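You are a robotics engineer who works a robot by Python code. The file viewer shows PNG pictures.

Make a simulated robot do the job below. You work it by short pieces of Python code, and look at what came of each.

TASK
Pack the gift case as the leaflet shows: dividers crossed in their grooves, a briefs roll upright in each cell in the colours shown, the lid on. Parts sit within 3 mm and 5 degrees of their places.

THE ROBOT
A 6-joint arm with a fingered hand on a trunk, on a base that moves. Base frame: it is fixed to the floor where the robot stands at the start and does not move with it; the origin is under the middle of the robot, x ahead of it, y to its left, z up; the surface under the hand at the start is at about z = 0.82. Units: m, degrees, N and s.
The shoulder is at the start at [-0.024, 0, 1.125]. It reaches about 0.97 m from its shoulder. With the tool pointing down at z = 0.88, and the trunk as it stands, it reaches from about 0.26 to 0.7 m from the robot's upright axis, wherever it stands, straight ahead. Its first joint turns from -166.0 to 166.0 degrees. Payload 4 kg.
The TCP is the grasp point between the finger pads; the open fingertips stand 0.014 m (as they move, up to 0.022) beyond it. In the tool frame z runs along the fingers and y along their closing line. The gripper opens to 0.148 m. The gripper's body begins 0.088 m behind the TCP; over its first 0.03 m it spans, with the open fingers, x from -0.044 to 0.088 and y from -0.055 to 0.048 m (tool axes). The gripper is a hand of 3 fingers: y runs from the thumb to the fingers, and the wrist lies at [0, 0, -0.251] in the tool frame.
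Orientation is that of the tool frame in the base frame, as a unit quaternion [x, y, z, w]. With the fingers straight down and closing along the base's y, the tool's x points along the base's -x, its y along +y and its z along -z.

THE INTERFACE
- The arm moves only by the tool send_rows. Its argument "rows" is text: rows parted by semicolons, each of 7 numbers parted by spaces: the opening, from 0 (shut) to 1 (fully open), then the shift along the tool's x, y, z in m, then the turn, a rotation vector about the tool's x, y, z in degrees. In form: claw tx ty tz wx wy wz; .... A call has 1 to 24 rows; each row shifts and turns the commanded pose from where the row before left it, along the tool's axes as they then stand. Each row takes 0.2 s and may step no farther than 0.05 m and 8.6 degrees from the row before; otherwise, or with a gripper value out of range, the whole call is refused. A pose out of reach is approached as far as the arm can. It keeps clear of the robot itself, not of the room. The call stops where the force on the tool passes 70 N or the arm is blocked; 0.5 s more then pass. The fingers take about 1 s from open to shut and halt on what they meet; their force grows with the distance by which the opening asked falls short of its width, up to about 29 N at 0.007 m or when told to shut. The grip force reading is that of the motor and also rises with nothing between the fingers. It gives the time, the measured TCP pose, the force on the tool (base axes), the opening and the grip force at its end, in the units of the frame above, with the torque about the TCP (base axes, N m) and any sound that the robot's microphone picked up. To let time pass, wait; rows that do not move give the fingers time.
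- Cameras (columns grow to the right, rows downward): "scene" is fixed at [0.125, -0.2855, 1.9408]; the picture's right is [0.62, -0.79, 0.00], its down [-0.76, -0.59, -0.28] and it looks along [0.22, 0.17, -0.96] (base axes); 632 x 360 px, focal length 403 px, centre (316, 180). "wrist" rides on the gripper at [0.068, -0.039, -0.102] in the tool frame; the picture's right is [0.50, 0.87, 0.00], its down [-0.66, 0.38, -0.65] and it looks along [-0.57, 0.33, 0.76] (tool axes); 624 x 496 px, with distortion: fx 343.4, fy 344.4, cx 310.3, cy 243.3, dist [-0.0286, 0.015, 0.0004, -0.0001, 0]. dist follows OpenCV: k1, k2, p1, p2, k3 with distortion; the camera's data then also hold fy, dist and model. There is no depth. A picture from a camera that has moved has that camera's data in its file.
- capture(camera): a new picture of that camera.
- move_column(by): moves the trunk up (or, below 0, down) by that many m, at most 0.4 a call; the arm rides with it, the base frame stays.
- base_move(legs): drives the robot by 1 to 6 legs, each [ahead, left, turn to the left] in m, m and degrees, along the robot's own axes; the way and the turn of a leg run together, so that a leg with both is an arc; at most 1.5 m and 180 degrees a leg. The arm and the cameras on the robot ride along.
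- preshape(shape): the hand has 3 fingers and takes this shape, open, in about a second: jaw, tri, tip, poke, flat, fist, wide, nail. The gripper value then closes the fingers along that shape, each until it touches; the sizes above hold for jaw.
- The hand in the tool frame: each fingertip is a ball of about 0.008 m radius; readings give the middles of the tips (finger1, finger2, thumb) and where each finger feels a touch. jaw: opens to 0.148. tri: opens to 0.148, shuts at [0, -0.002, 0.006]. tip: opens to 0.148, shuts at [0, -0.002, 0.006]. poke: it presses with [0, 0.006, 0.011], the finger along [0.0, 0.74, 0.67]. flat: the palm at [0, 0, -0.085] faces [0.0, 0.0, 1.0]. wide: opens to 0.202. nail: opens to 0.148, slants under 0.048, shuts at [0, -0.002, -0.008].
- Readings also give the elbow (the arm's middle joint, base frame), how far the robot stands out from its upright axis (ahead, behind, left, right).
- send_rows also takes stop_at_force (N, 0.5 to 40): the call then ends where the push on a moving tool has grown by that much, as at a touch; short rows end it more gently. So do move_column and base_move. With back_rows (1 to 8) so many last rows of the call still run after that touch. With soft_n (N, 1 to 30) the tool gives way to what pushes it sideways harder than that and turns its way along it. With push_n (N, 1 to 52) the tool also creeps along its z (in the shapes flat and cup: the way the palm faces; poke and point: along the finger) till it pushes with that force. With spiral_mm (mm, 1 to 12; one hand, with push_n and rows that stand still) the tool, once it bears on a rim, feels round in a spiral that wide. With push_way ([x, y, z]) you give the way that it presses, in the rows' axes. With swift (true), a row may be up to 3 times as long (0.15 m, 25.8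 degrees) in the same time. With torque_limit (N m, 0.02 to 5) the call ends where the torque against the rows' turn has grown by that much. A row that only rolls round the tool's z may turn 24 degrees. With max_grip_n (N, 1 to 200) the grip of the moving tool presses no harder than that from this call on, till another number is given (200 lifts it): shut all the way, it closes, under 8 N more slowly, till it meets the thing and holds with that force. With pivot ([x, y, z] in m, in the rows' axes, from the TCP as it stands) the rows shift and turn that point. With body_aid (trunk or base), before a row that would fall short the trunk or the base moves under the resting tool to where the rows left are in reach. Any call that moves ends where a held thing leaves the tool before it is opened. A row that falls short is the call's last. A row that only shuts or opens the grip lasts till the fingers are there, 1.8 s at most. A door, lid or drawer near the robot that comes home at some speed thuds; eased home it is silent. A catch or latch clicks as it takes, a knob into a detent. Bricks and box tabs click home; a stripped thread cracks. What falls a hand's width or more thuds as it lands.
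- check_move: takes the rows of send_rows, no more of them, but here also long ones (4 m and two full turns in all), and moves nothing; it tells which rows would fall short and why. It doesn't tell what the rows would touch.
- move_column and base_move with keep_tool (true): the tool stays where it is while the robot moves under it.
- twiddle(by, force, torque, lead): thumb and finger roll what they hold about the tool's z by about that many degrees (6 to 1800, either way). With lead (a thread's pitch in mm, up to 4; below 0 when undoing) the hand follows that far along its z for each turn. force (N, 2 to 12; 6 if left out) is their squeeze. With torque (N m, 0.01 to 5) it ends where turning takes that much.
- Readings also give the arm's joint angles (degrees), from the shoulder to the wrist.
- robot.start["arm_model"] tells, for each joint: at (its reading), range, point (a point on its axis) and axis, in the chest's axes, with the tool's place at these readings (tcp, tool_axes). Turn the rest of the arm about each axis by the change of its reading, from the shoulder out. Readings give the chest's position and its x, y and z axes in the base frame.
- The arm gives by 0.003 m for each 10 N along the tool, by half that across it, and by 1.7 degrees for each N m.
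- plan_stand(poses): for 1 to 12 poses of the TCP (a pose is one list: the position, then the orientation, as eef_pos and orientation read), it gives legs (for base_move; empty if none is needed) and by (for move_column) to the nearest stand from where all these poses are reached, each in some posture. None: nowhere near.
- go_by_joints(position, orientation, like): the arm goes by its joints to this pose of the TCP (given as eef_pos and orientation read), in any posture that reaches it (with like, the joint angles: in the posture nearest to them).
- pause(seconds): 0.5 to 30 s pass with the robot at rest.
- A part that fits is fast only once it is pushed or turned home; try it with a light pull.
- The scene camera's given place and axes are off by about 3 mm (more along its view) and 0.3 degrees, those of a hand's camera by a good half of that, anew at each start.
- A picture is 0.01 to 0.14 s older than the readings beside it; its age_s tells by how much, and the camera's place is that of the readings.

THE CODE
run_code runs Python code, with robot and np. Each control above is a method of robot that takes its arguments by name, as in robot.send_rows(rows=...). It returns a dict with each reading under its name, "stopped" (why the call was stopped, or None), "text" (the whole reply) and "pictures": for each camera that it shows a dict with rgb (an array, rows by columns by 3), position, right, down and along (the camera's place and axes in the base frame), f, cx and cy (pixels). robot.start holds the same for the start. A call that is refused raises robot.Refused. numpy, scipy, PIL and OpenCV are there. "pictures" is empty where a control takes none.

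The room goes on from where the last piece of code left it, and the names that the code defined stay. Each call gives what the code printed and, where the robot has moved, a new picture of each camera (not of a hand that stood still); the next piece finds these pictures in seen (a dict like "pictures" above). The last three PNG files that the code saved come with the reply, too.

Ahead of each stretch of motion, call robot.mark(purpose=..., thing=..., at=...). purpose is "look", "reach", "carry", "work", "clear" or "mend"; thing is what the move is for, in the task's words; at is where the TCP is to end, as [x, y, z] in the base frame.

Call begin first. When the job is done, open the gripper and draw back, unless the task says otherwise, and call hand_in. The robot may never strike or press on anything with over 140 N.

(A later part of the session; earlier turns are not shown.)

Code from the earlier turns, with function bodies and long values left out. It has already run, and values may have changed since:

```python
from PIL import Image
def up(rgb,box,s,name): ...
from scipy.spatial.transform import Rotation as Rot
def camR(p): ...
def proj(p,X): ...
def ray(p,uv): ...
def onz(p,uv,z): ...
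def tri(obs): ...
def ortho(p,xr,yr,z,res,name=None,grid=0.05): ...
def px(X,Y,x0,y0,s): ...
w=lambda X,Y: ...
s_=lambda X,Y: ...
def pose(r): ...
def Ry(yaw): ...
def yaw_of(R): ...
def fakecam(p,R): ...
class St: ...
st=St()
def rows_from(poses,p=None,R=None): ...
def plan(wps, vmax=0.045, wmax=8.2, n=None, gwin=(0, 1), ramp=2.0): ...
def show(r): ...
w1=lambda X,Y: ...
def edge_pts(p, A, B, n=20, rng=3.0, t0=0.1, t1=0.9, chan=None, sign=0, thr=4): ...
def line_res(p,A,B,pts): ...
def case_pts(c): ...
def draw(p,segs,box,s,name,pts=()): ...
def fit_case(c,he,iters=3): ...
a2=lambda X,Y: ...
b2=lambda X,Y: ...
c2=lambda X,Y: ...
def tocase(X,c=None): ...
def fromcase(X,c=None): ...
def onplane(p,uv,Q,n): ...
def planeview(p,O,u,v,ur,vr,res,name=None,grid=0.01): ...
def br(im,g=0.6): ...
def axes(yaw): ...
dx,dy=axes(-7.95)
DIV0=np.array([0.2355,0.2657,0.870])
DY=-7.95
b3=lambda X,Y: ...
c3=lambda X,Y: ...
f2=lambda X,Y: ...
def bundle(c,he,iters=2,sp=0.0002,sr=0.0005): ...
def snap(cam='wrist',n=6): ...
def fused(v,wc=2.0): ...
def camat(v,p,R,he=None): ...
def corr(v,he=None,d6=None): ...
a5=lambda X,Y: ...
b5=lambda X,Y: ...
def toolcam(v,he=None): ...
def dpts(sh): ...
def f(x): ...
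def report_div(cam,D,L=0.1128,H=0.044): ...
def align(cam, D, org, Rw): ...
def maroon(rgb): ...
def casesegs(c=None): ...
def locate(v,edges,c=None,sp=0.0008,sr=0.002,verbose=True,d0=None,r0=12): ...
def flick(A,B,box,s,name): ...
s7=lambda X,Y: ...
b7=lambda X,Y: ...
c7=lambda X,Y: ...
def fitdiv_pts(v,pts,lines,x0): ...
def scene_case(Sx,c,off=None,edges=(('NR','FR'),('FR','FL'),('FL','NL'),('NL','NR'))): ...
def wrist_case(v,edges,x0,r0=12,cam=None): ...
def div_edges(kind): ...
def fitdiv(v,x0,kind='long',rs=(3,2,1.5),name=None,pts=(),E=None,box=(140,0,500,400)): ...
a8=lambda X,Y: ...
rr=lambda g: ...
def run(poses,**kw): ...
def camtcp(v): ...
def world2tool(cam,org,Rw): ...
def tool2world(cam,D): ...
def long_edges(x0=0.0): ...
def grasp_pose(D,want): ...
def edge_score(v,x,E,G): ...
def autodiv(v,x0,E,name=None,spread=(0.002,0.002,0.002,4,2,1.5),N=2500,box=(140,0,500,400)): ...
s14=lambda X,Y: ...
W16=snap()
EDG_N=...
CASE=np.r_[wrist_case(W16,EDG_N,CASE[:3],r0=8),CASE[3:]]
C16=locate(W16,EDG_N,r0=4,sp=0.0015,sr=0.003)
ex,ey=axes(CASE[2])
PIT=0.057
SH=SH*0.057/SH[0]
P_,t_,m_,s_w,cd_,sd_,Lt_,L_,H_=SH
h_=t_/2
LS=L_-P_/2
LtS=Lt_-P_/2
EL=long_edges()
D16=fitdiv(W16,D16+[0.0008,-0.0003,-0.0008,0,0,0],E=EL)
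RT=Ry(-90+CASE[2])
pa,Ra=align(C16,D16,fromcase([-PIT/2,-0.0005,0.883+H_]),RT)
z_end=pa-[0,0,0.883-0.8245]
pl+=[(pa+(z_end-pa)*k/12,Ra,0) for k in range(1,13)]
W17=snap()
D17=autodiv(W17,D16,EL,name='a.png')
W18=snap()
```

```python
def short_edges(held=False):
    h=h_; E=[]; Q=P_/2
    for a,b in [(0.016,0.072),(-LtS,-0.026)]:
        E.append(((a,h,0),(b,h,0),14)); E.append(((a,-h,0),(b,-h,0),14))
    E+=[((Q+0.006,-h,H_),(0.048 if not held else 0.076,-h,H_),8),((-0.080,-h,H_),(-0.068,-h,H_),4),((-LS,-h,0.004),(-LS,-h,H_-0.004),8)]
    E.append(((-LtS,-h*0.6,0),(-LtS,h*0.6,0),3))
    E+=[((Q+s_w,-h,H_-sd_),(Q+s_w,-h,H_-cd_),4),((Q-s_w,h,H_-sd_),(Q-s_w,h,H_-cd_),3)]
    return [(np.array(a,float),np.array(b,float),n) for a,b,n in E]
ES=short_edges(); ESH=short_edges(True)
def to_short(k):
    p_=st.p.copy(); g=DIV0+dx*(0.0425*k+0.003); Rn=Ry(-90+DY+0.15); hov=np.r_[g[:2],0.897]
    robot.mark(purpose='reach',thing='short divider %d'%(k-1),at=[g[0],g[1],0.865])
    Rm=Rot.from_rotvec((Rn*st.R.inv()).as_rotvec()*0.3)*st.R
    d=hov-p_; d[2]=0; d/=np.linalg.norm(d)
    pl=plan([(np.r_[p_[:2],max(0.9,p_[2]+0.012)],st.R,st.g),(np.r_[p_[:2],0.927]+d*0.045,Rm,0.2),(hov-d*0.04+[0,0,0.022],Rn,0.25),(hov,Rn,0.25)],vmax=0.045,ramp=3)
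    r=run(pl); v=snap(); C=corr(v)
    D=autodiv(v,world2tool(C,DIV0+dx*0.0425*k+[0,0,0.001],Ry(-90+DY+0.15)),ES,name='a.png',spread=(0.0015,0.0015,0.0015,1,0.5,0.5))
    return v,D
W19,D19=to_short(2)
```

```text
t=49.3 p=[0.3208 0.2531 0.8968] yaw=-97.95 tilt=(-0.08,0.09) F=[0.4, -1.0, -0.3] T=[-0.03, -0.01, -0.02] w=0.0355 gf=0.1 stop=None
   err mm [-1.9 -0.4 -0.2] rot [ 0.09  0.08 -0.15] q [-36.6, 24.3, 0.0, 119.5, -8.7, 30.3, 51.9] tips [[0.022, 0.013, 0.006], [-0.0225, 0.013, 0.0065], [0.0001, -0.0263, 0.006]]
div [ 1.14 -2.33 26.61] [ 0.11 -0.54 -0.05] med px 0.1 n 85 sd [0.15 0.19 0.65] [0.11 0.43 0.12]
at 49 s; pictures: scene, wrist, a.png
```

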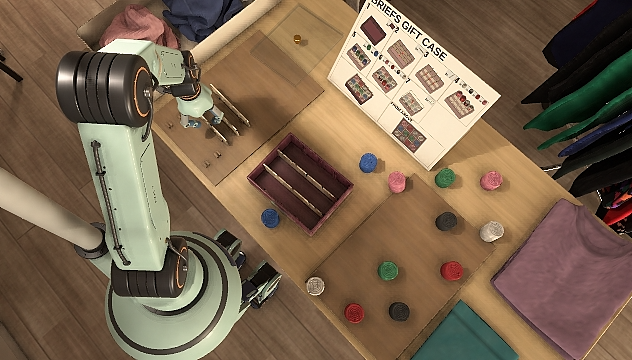

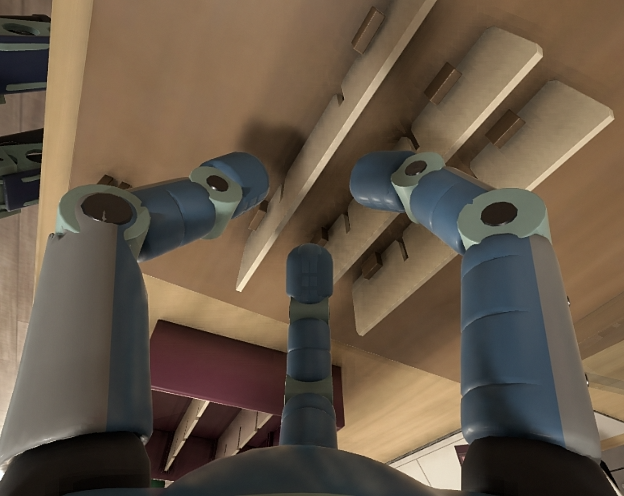

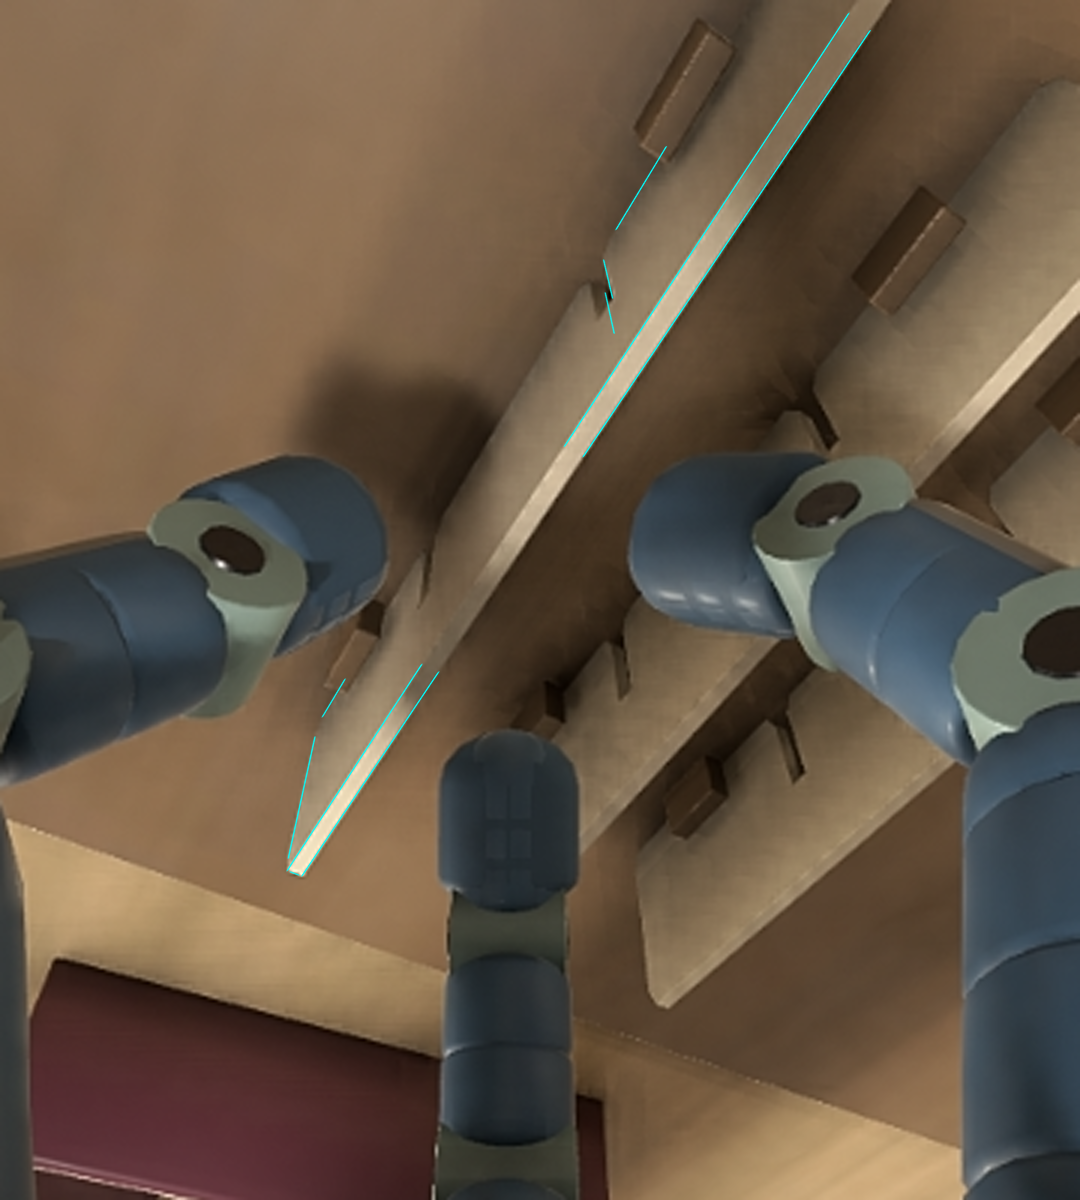

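```python
def grip_short(D):
    pg,Rg=grasp_pose(D,np.array([0,-0.0034,-0.0035]))
    pl=plan([(pg,Rg,0.19)],n=4); pl+=[(pg,Rg,0.0)]
    r=run(pl,max_grip_n=12)
    v=snap(); return v,autodiv(v,np.array([0,-0.004,-0.004,-0.03,0,0]),ES,name='a.png')
W20,D20=grip_short(D19)
```

```text
t=51.7 p=[0.3226 0.2555 0.8675] yaw=-97.95 tilt=(-0.06,0.25) F=[1.0, -0.7, 0.7] T=[0.02, 0.01, 0.0] w=0.0018 gf=12.3 stop=None
   err mm [-1.3  1.   0.6] rot [ 0.25  0.06 -0.2 ] q [-36.3, 28.4, 0.0, 119.4, -9.6, 26.3, 52.6] tips [[0.0085, 0.0043, 0.0064], [-0.0068, 0.0049, 0.0058], [0.0006, -0.0101, 0.0062]]
    touch: [[0.0055, 0.0017, 0.006], [-0.0057, 0.001, 0.0062], [0.0004, -0.0038, 0.0056]]
div [ 0.5  -4.98 -4.75] [-1.34  0.01  0.03] med px 0.09 n 83 sd [0.17 0.18 0.49] [0.11 0.32 0.11]
at 52 s; pictures: scene, wrist, a.png
```

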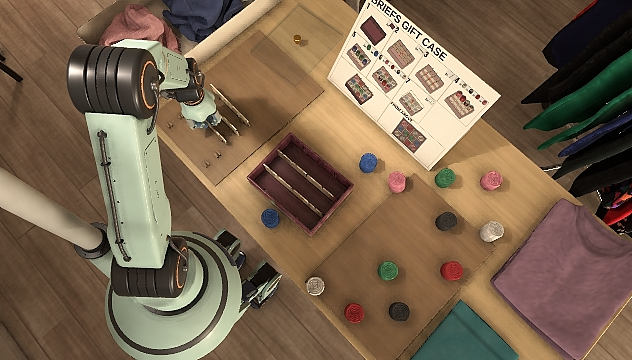

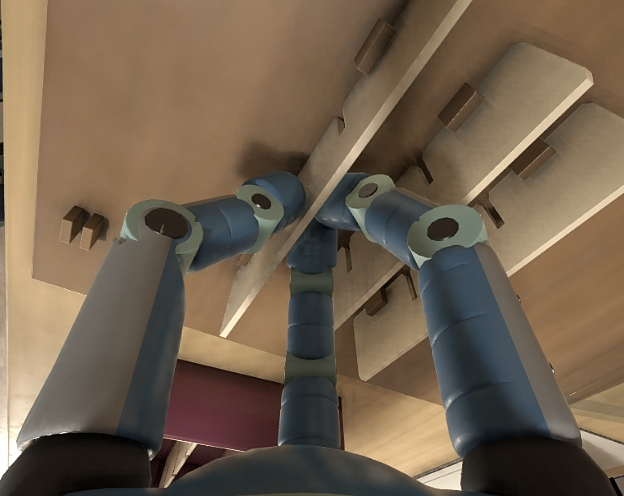

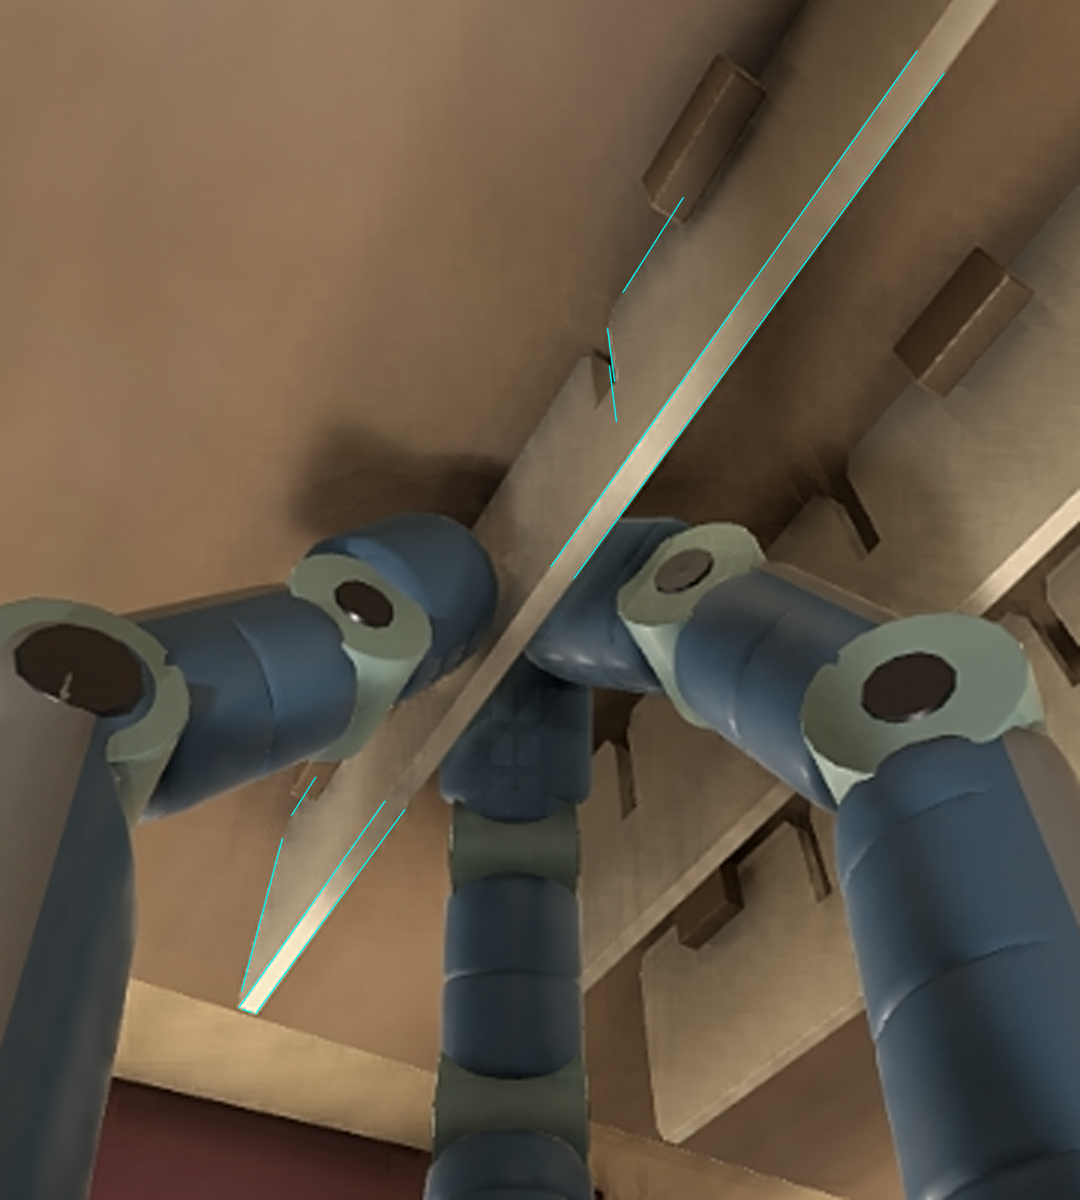

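```python
def carry_short(yc,nm):
    RT=Ry(-180+CASE[2]); tg=fromcase([0,yc-0.004,0.929])
    robot.mark(purpose='carry',thing=nm,at=[tg[0],tg[1],0.872])
    p_=st.p.copy(); d=tg-p_; d[2]=0; d/=np.linalg.norm(d); y0=yaw_of(st.R)
    pl=plan([(p_+[0,0,0.03],st.R,0),(p_+d*0.03+[0,0,0.068],Ry(y0-6),0),(tg-d*0.04+[0,0,0.013],Ry(-180+CASE[2]+10),0),(tg,RT,0)],vmax=0.04,ramp=3)
    print(robot.check_move(rows=rows_from(pl))['text'][:60])
    return run(pl)
r=carry_short(-PIT,'short divider 1')
W21=snap(); D21=autodiv(W21,D20,ESH,name='a.png',spread=(0.002,0.002,0.002,5,3,2))
C21=corr(W21); draw(C21,casesegs(),(0,0,624,496),2,'b.png');
```

```text
every row is in reach
fingertips at the last pose, as now be
t=55.3 p=[ 0.3352 -0.1305  0.9293] yaw=176.68 tilt=(-0.00,-0.11) F=[0.0, -0.2, -0.5] T=[0.02, 0.0, 0.0] w=0.0015 gf=12.0 stop=None
   err mm [-3.3  0.7  0.3] rot [-0.11  0.   -0.19] q [20.5, 14.8, 0.0, 127.5, 5.0, 30.7, 68.7] tips [[0.0053, 0.0047, 0.0053], [-0.0061, 0.0039, 0.0053], [-0.0004, -0.0088, 0.006]]
    touch: [-, -, [0.0002, -0.0041, 0.0056]]
div [ 0.74 -4.72 -3.18] [-2.47 -1.1   0.53] med px 0.11 n 89 sd [0.14 0.19 0.51] [0.11 0.34 0.11]
at 55 s; pictures: scene, wrist, a.png, b.png
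```

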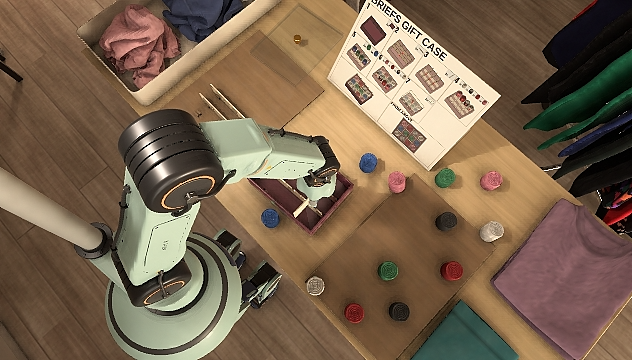

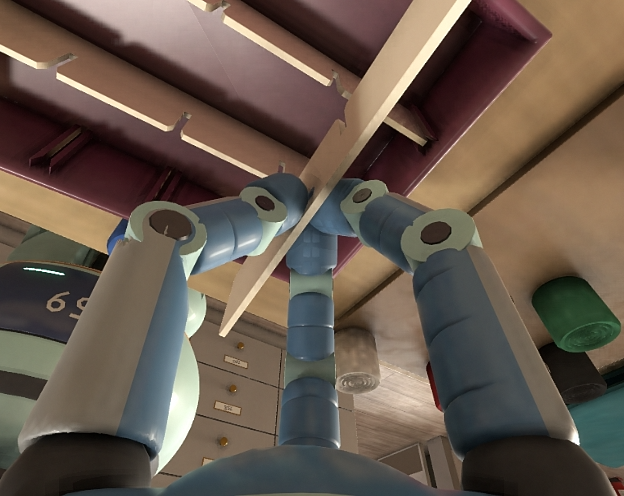

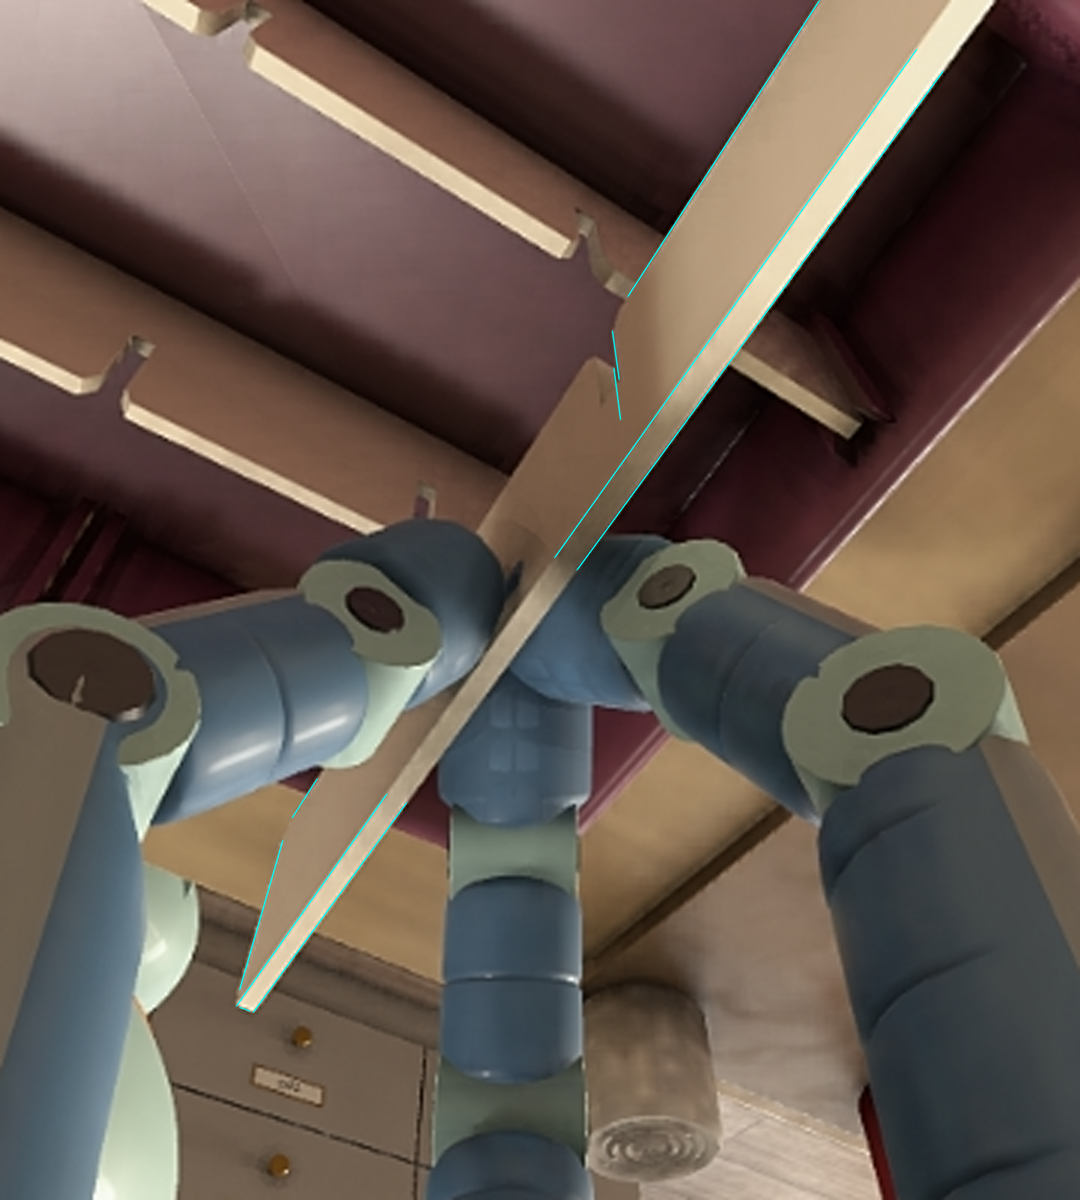

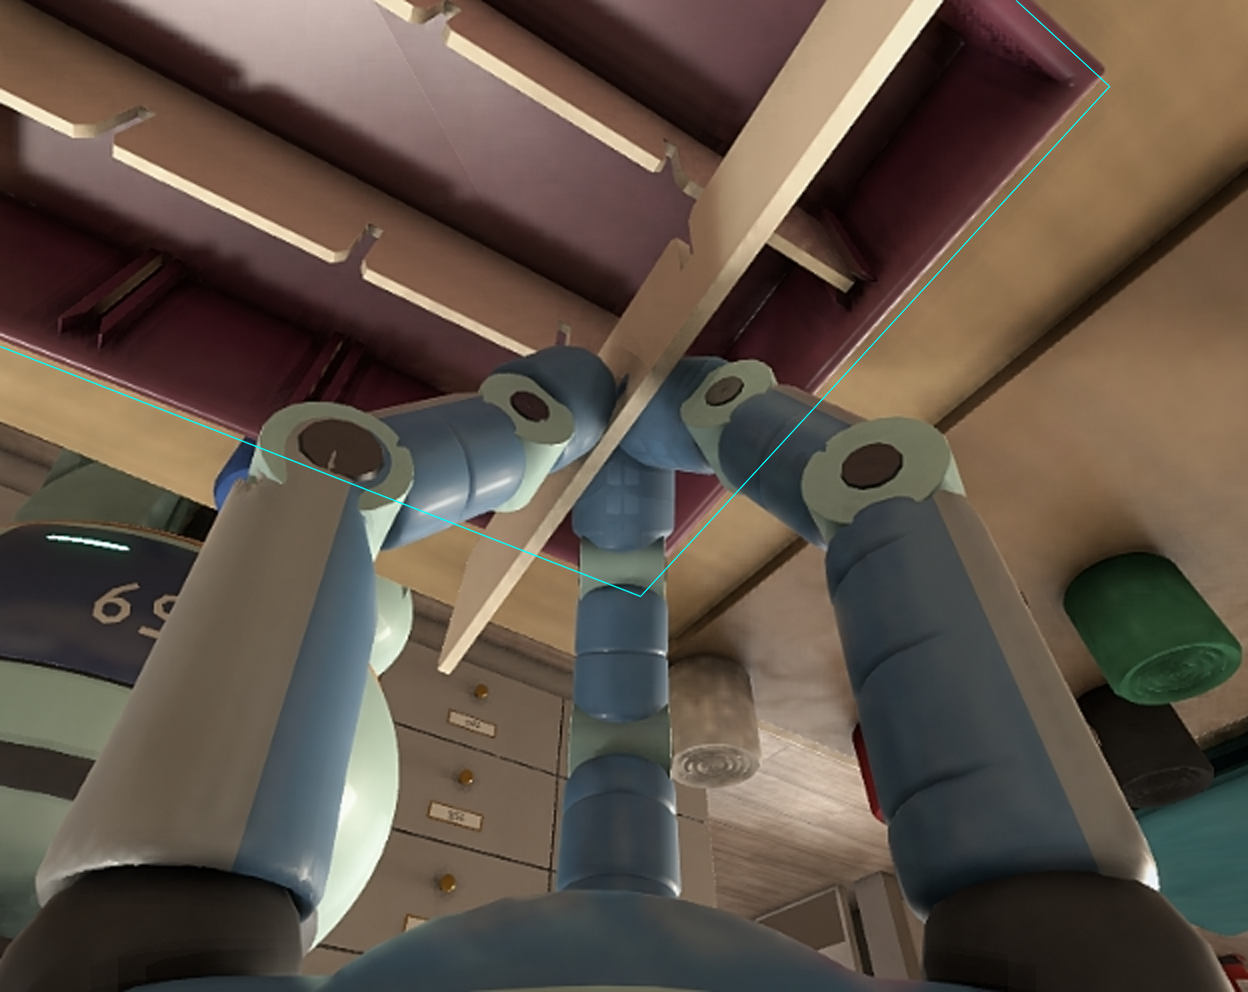

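```python
EDG_S=[('NR','NL',0.03,0.13),('NR','NL',0.55,0.85),('NR','FR',0.5,0.97),('FR','FL',0.01,0.09)]
C21=locate(W21,EDG_S,r0=14,sp=0.002,sr=0.003)
def report_short(cam,D):
    report_div(cam,D,LS,H_)
report_short(C21,D21)
draw(C21,casesegs(),(0,0,624,496),2,'b.png')
Image.fromarray(br(planeview(C21,fromcase([0,0,0.8705]),-ey,ex,(-0.125,0.125),(-0.1,0.1),0.0002),0.6)).save('a.png')
```

```text
d [-1.75 -2.86  0.77] [-0.1   0.05 -0.05] [('NR', 'NL', 7, 0.11), ('NR', 'NL', 13, -0.01), ('NR', 'FR', 15, -0.02), ('FR', 'FL', 14, 0.01)]
tcp vs cmd mm [-3.5 -2.8  1.4] [-0.13  0.11 -0.13]
far bot [-86.1 -60.2 891.9]
near bot [ 79.1 -62.2 888.5]
far top [-85.2 -58.3 935.3]
near top [ 80.  -60.3 931.9]
mid bot [ -3.5 -61.2 890.2]
at 55 s; pictures: b.png, a.png
```

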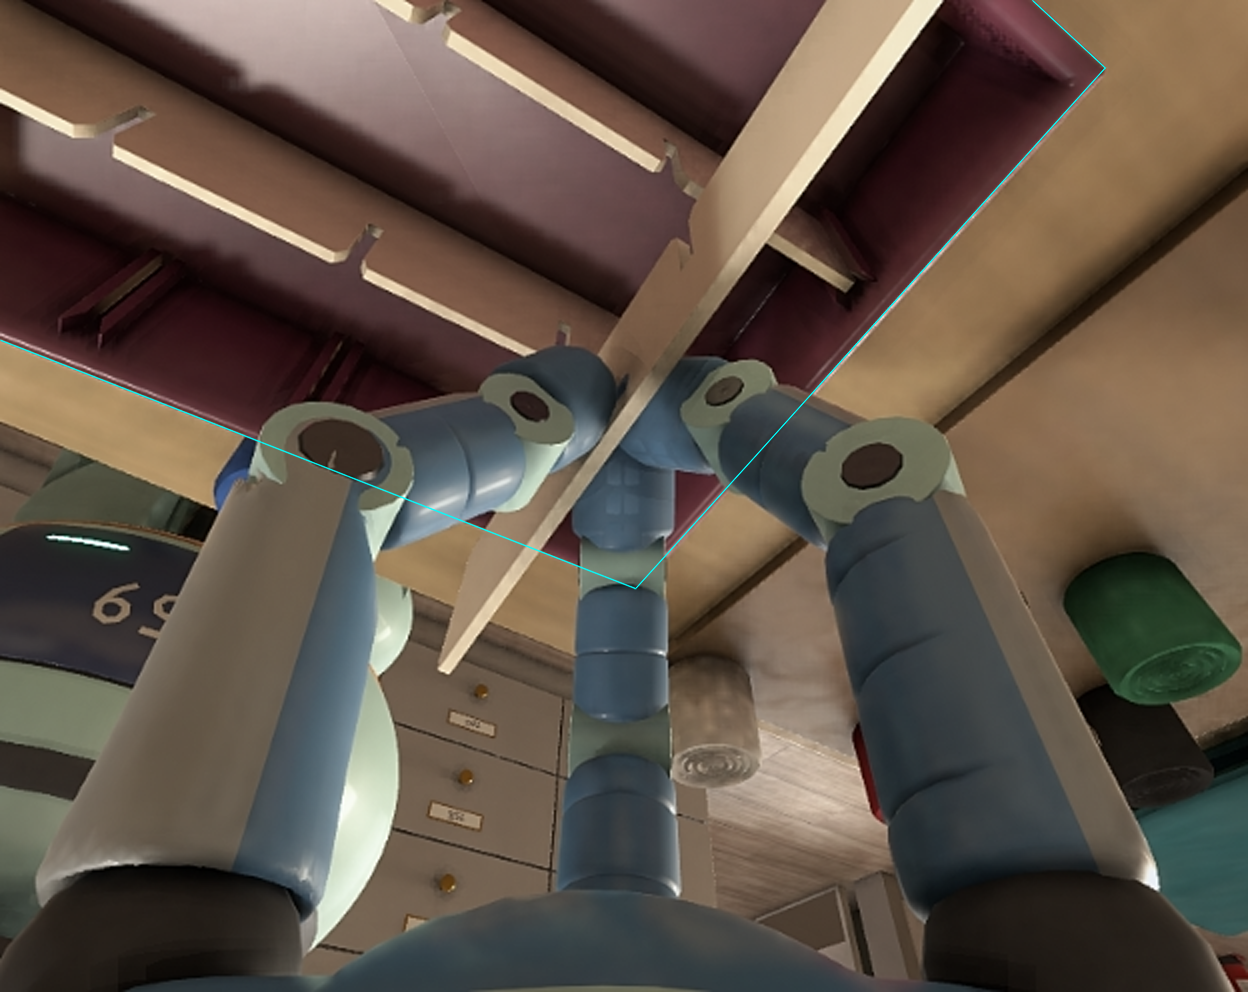

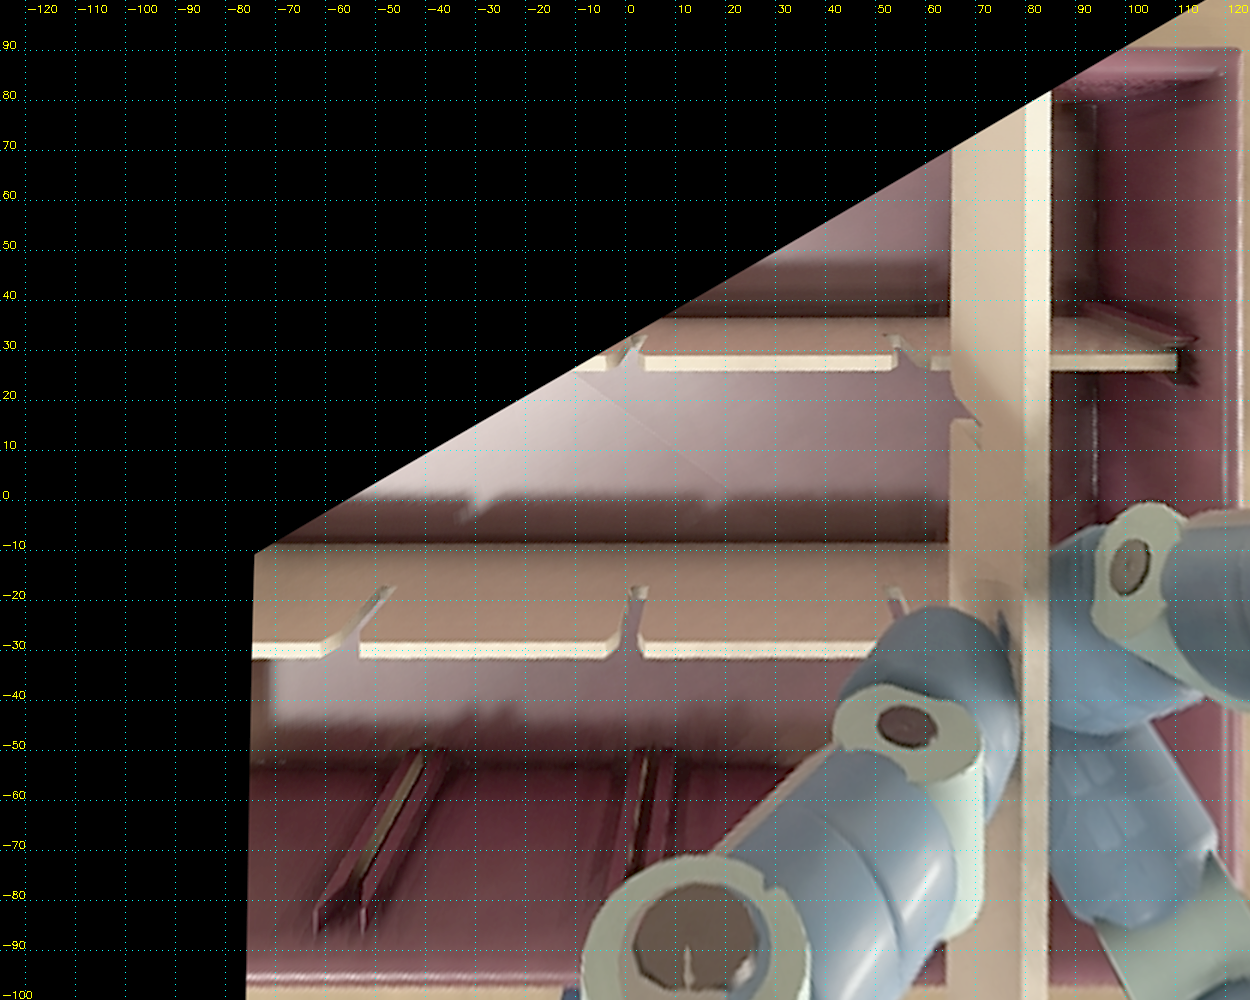

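```python
def insert_short(C,D,xc,yc,zb=0.832):
    RT=Ry(-180+CASE[2])
    pa,Ra=align(C,D,fromcase([xc,yc,0.882+H_]),RT)
    print(pa,(Ra*st.R.inv()).as_rotvec(degrees=True))
    pl=plan([(pa,Ra,0)],n=2)
    z_end=pa-[0,0,0.882-zb]
    pl+=[(pa+(z_end-pa)*k/10,Ra,0) for k in range(1,11)]
    return run(pl,stop_at_force=4)
r=insert_short(C21,D21,-0.0007,-0.057)
W22=snap(); D22=autodiv(W22,D21,ESH,name='a.png')
```

```text
[ 0.3406 -0.1289  0.9206] [ 2.5356 -1.3437  0.6608]
t=58.1 p=[ 0.3409 -0.1293  0.87  ] yaw=177.44 tilt=(1.54,2.49) F=[0.2, -1.7, 0.5] T=[-0.01, 0.01, -0.02] w=0.0015 gf=12.2 stop=None
   err mm [ 0.3 -0.4 -0.6] rot [-0.05 -0.21 -0.06] q [21.5, 23.2, 0.0, 128.3, 15.3, 21.5, 57.0] tips [[0.0053, 0.0047, 0.0053], [-0.0055, 0.0047, 0.0056], [-0.0004, -0.0088, 0.006]]
    touch: [-, -, [-0.0002, -0.0039, 0.0051]]
div [ 8.05 -5.99 -7.17] [-3.31 -1.73  0.64] med px 0.04 n 85 sd [0.27 0.17 0.46] [0.1  0.34 0.11]
at 58 s; pictures: scene, wrist, a.png
```

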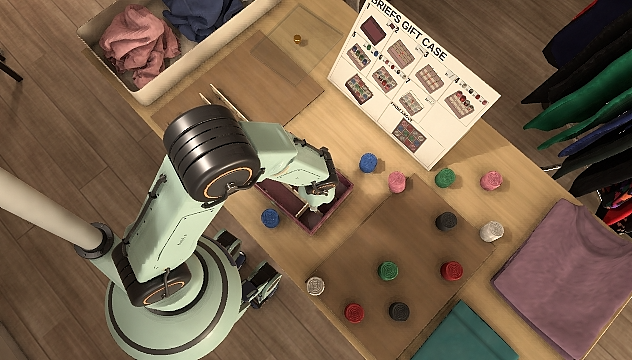

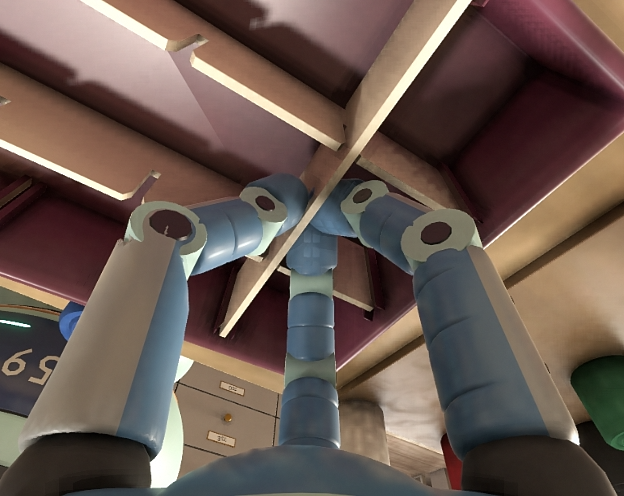

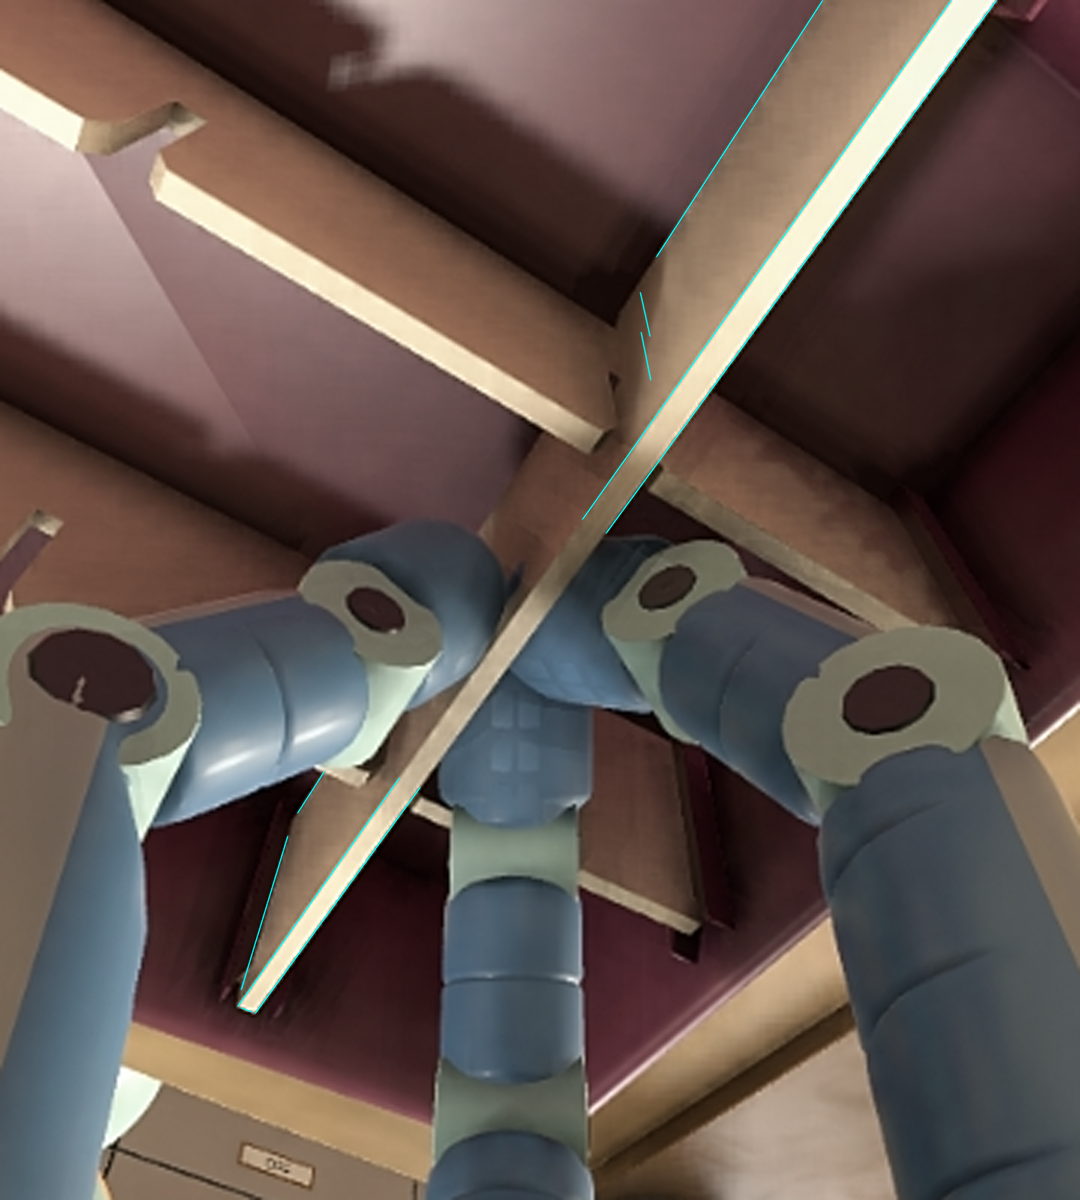

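```python
robot.mark(purpose='clear',thing='short divider 1',at=[st.p[0],st.p[1],0.90])
r=run([(st.p+[0,0,0.002],st.R,0.07)])
W23=snap(); up(br(W23['rgb'],0.8),(140,0,500,400),3,'a.png')
```

```text
t=58.9 p=[ 0.3391 -0.1288  0.8733] yaw=177.44 tilt=(1.54,2.49) F=[-0.2, 0.2, -0.1] T=[0.01, 0.02, 0.0] w=0.0063 gf=0.0 stop=None
   err mm [-1.5  0.1  0.7] rot [-0.05 -0.21 -0.06] q [21.5, 22.9, 0.0, 128.3, 15.2, 21.8, 57.1] tips [[0.0073, 0.0079, 0.005], [-0.009, 0.007, 0.0064], [-0.0001, -0.013, 0.0058]]
at 59 s; pictures: scene, wrist, a.png
```

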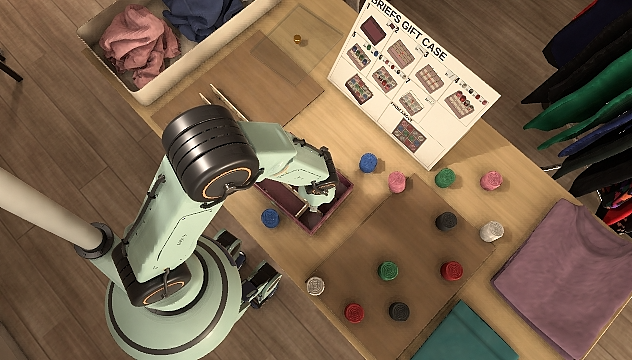

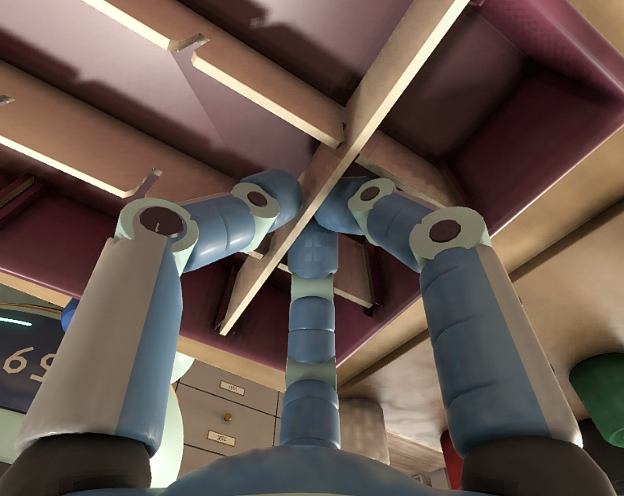

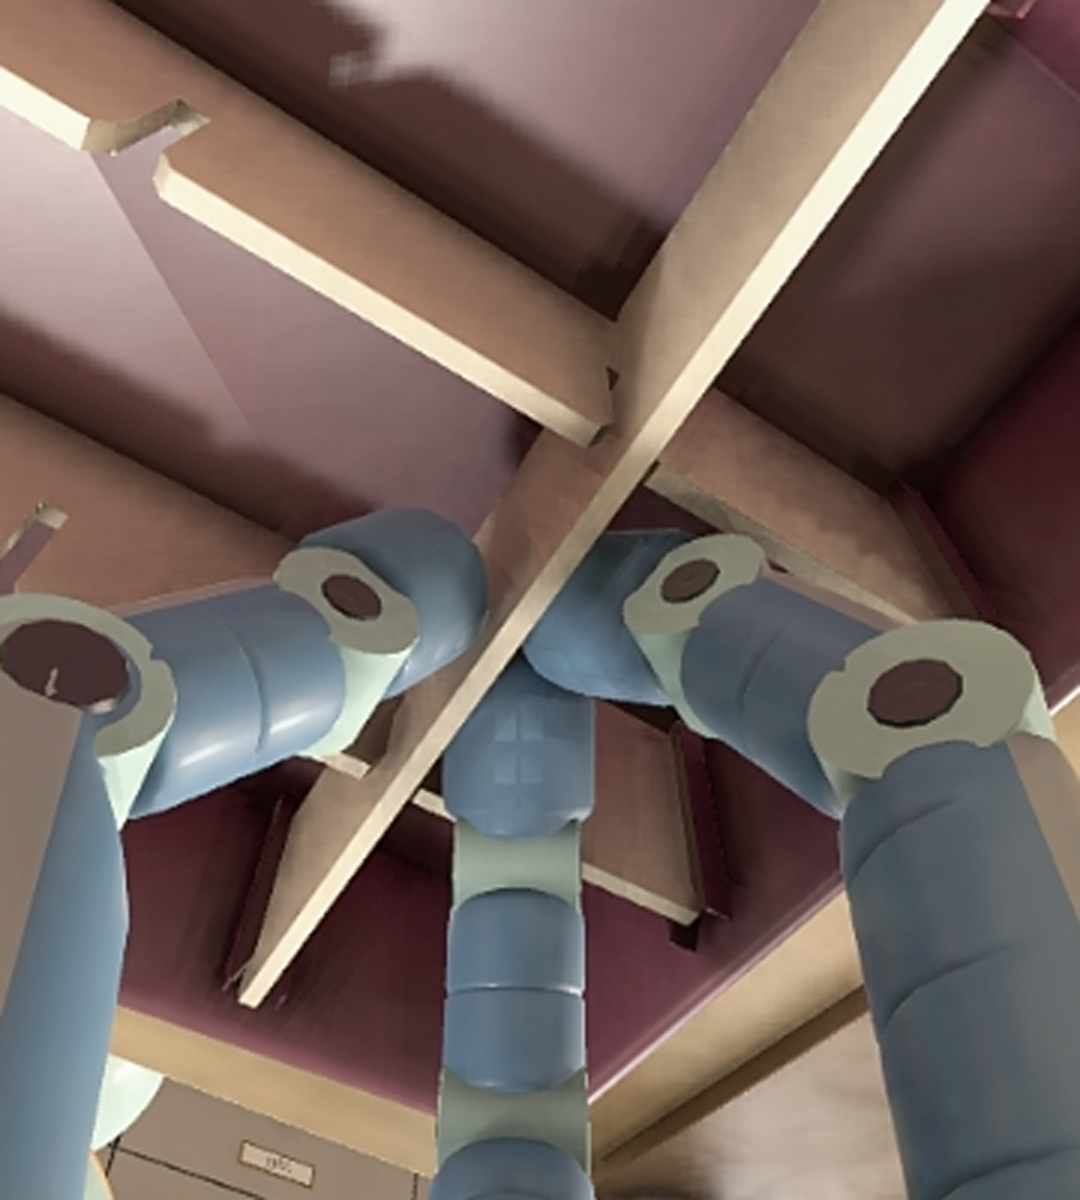

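```python
r=run([(st.p+[0,0,0.002],st.R,0.11),(st.p+[0,0,0.006],st.R,0.14)])
W24=snap(); up(br(W24['rgb'],0.8),(140,0,500,400),3,'a.png')
```

```text
t=59.6 p=[ 0.338  -0.1304  0.8796] yaw=177.44 tilt=(1.54,2.49) F=[-0.3, 0.4, -0.2] T=[0.05, 0.04, 0.0] w=0.0209 gf=0.0 stop=None
   err mm [-2.6 -1.5  1. ] rot [-0.05 -0.21 -0.06] q [21.6, 22.0, 0.0, 128.4, 14.7, 22.6, 57.5] tips [[0.0148, 0.0102, 0.0053], [-0.0154, 0.0087, 0.0065], [0.0003, -0.0173, 0.0062]]
at 60 s; pictures: scene, wrist, a.png
```

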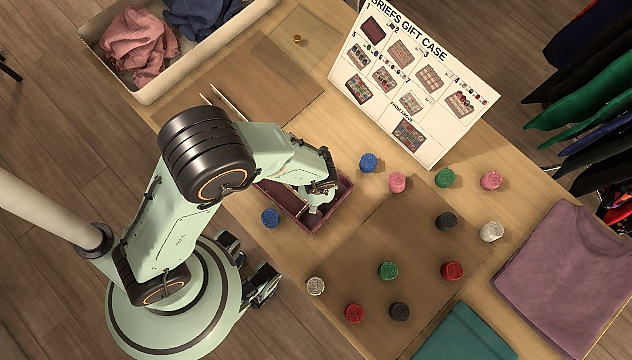

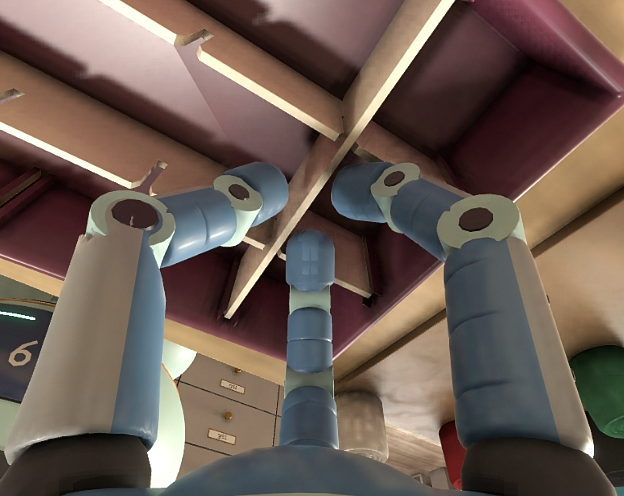

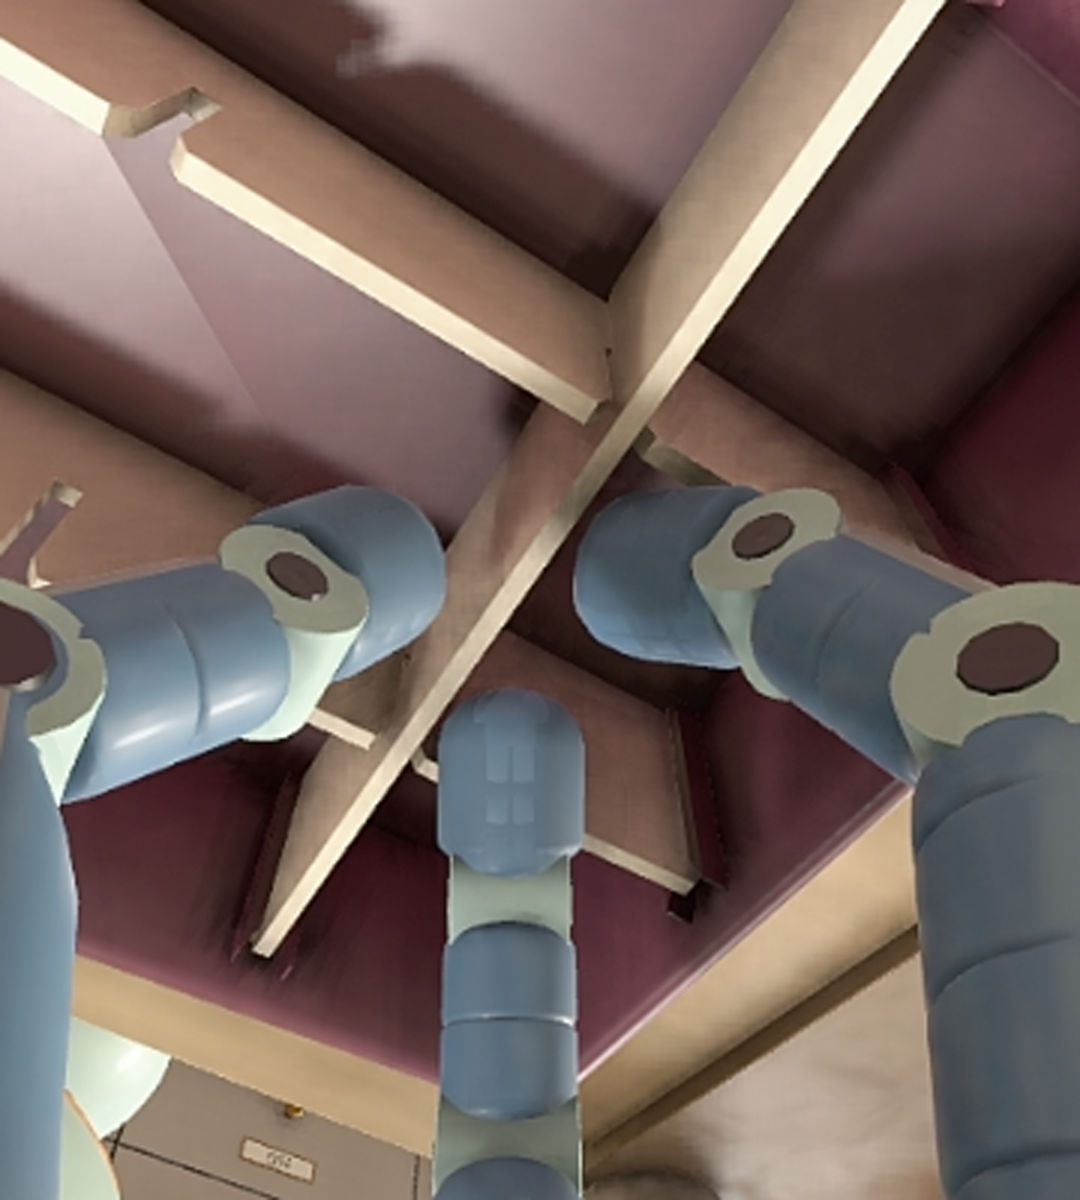

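```python
def to_short(k):
    p_=st.p.copy(); g=DIV0+dx*(0.0425*k+0.0045); Rn=Ry(-90+DY+0.15); hov=np.r_[g[:2],0.899]
    robot.mark(purpose='reach',thing='short divider %d'%(k-1),at=[g[0],g[1],0.867])
    rv=(Rn*st.R.inv()).as_rotvec(); Rm=lambda f:Rot.from_rotvec(rv*f)*st.R
    d=hov-p_; d[2]=0; d/=np.linalg.norm(d)
    pl=plan([(np.r_[p_[:2],0.903],st.R,st.g),(np.r_[p_[:2],0.927]+d*0.04,Rm(0.1),0.2),(hov-d*0.04+[0,0,0.02],Rm(0.92),0.25),(hov,Rn,0.25)],vmax=0.045,ramp=3)
    r=run(pl); v=snap(); C=corr(v)
    D=autodiv(v,world2tool(C,DIV0+dx*0.0425*k+[0,0,0.001],Ry(-90+DY+0.15)),ES,name='b.png',spread=(0.0015,0.0015,0.001,1,0.5,0.5))
    return v,D
W25,D25=to_short(3)
S25=snap('scene'); up(S25['rgb'],(240,125,360,245),8,'c.png')
```

```text
t=63.0 p=[0.3634 0.2479 0.9005] yaw=-97.86 tilt=(0.33,0.14) F=[0.6, -0.1, -0.5] T=[0.0, 0.05, -0.04] w=0.0357 gf=0.2 stop=None
   err mm [-2.8  0.5  1.5] rot [ 0.14 -0.33 -0.07] q [-33.0, 26.9, 0.0, 113.2, -7.8, 33.6, 47.2] tips [[0.0237, 0.0127, 0.0059], [-0.0233, 0.0133, 0.0055], [-0.0001, -0.0254, 0.0058]]
div [ 0.3  -4.54 27.78] [ 0.37  0.08 -0.17] med px 0.11 n 89 sd [0.16 0.19 0.7 ] [0.11 0.44 0.12]
at 63 s; pictures: scene, wrist, b.png, c.png
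```

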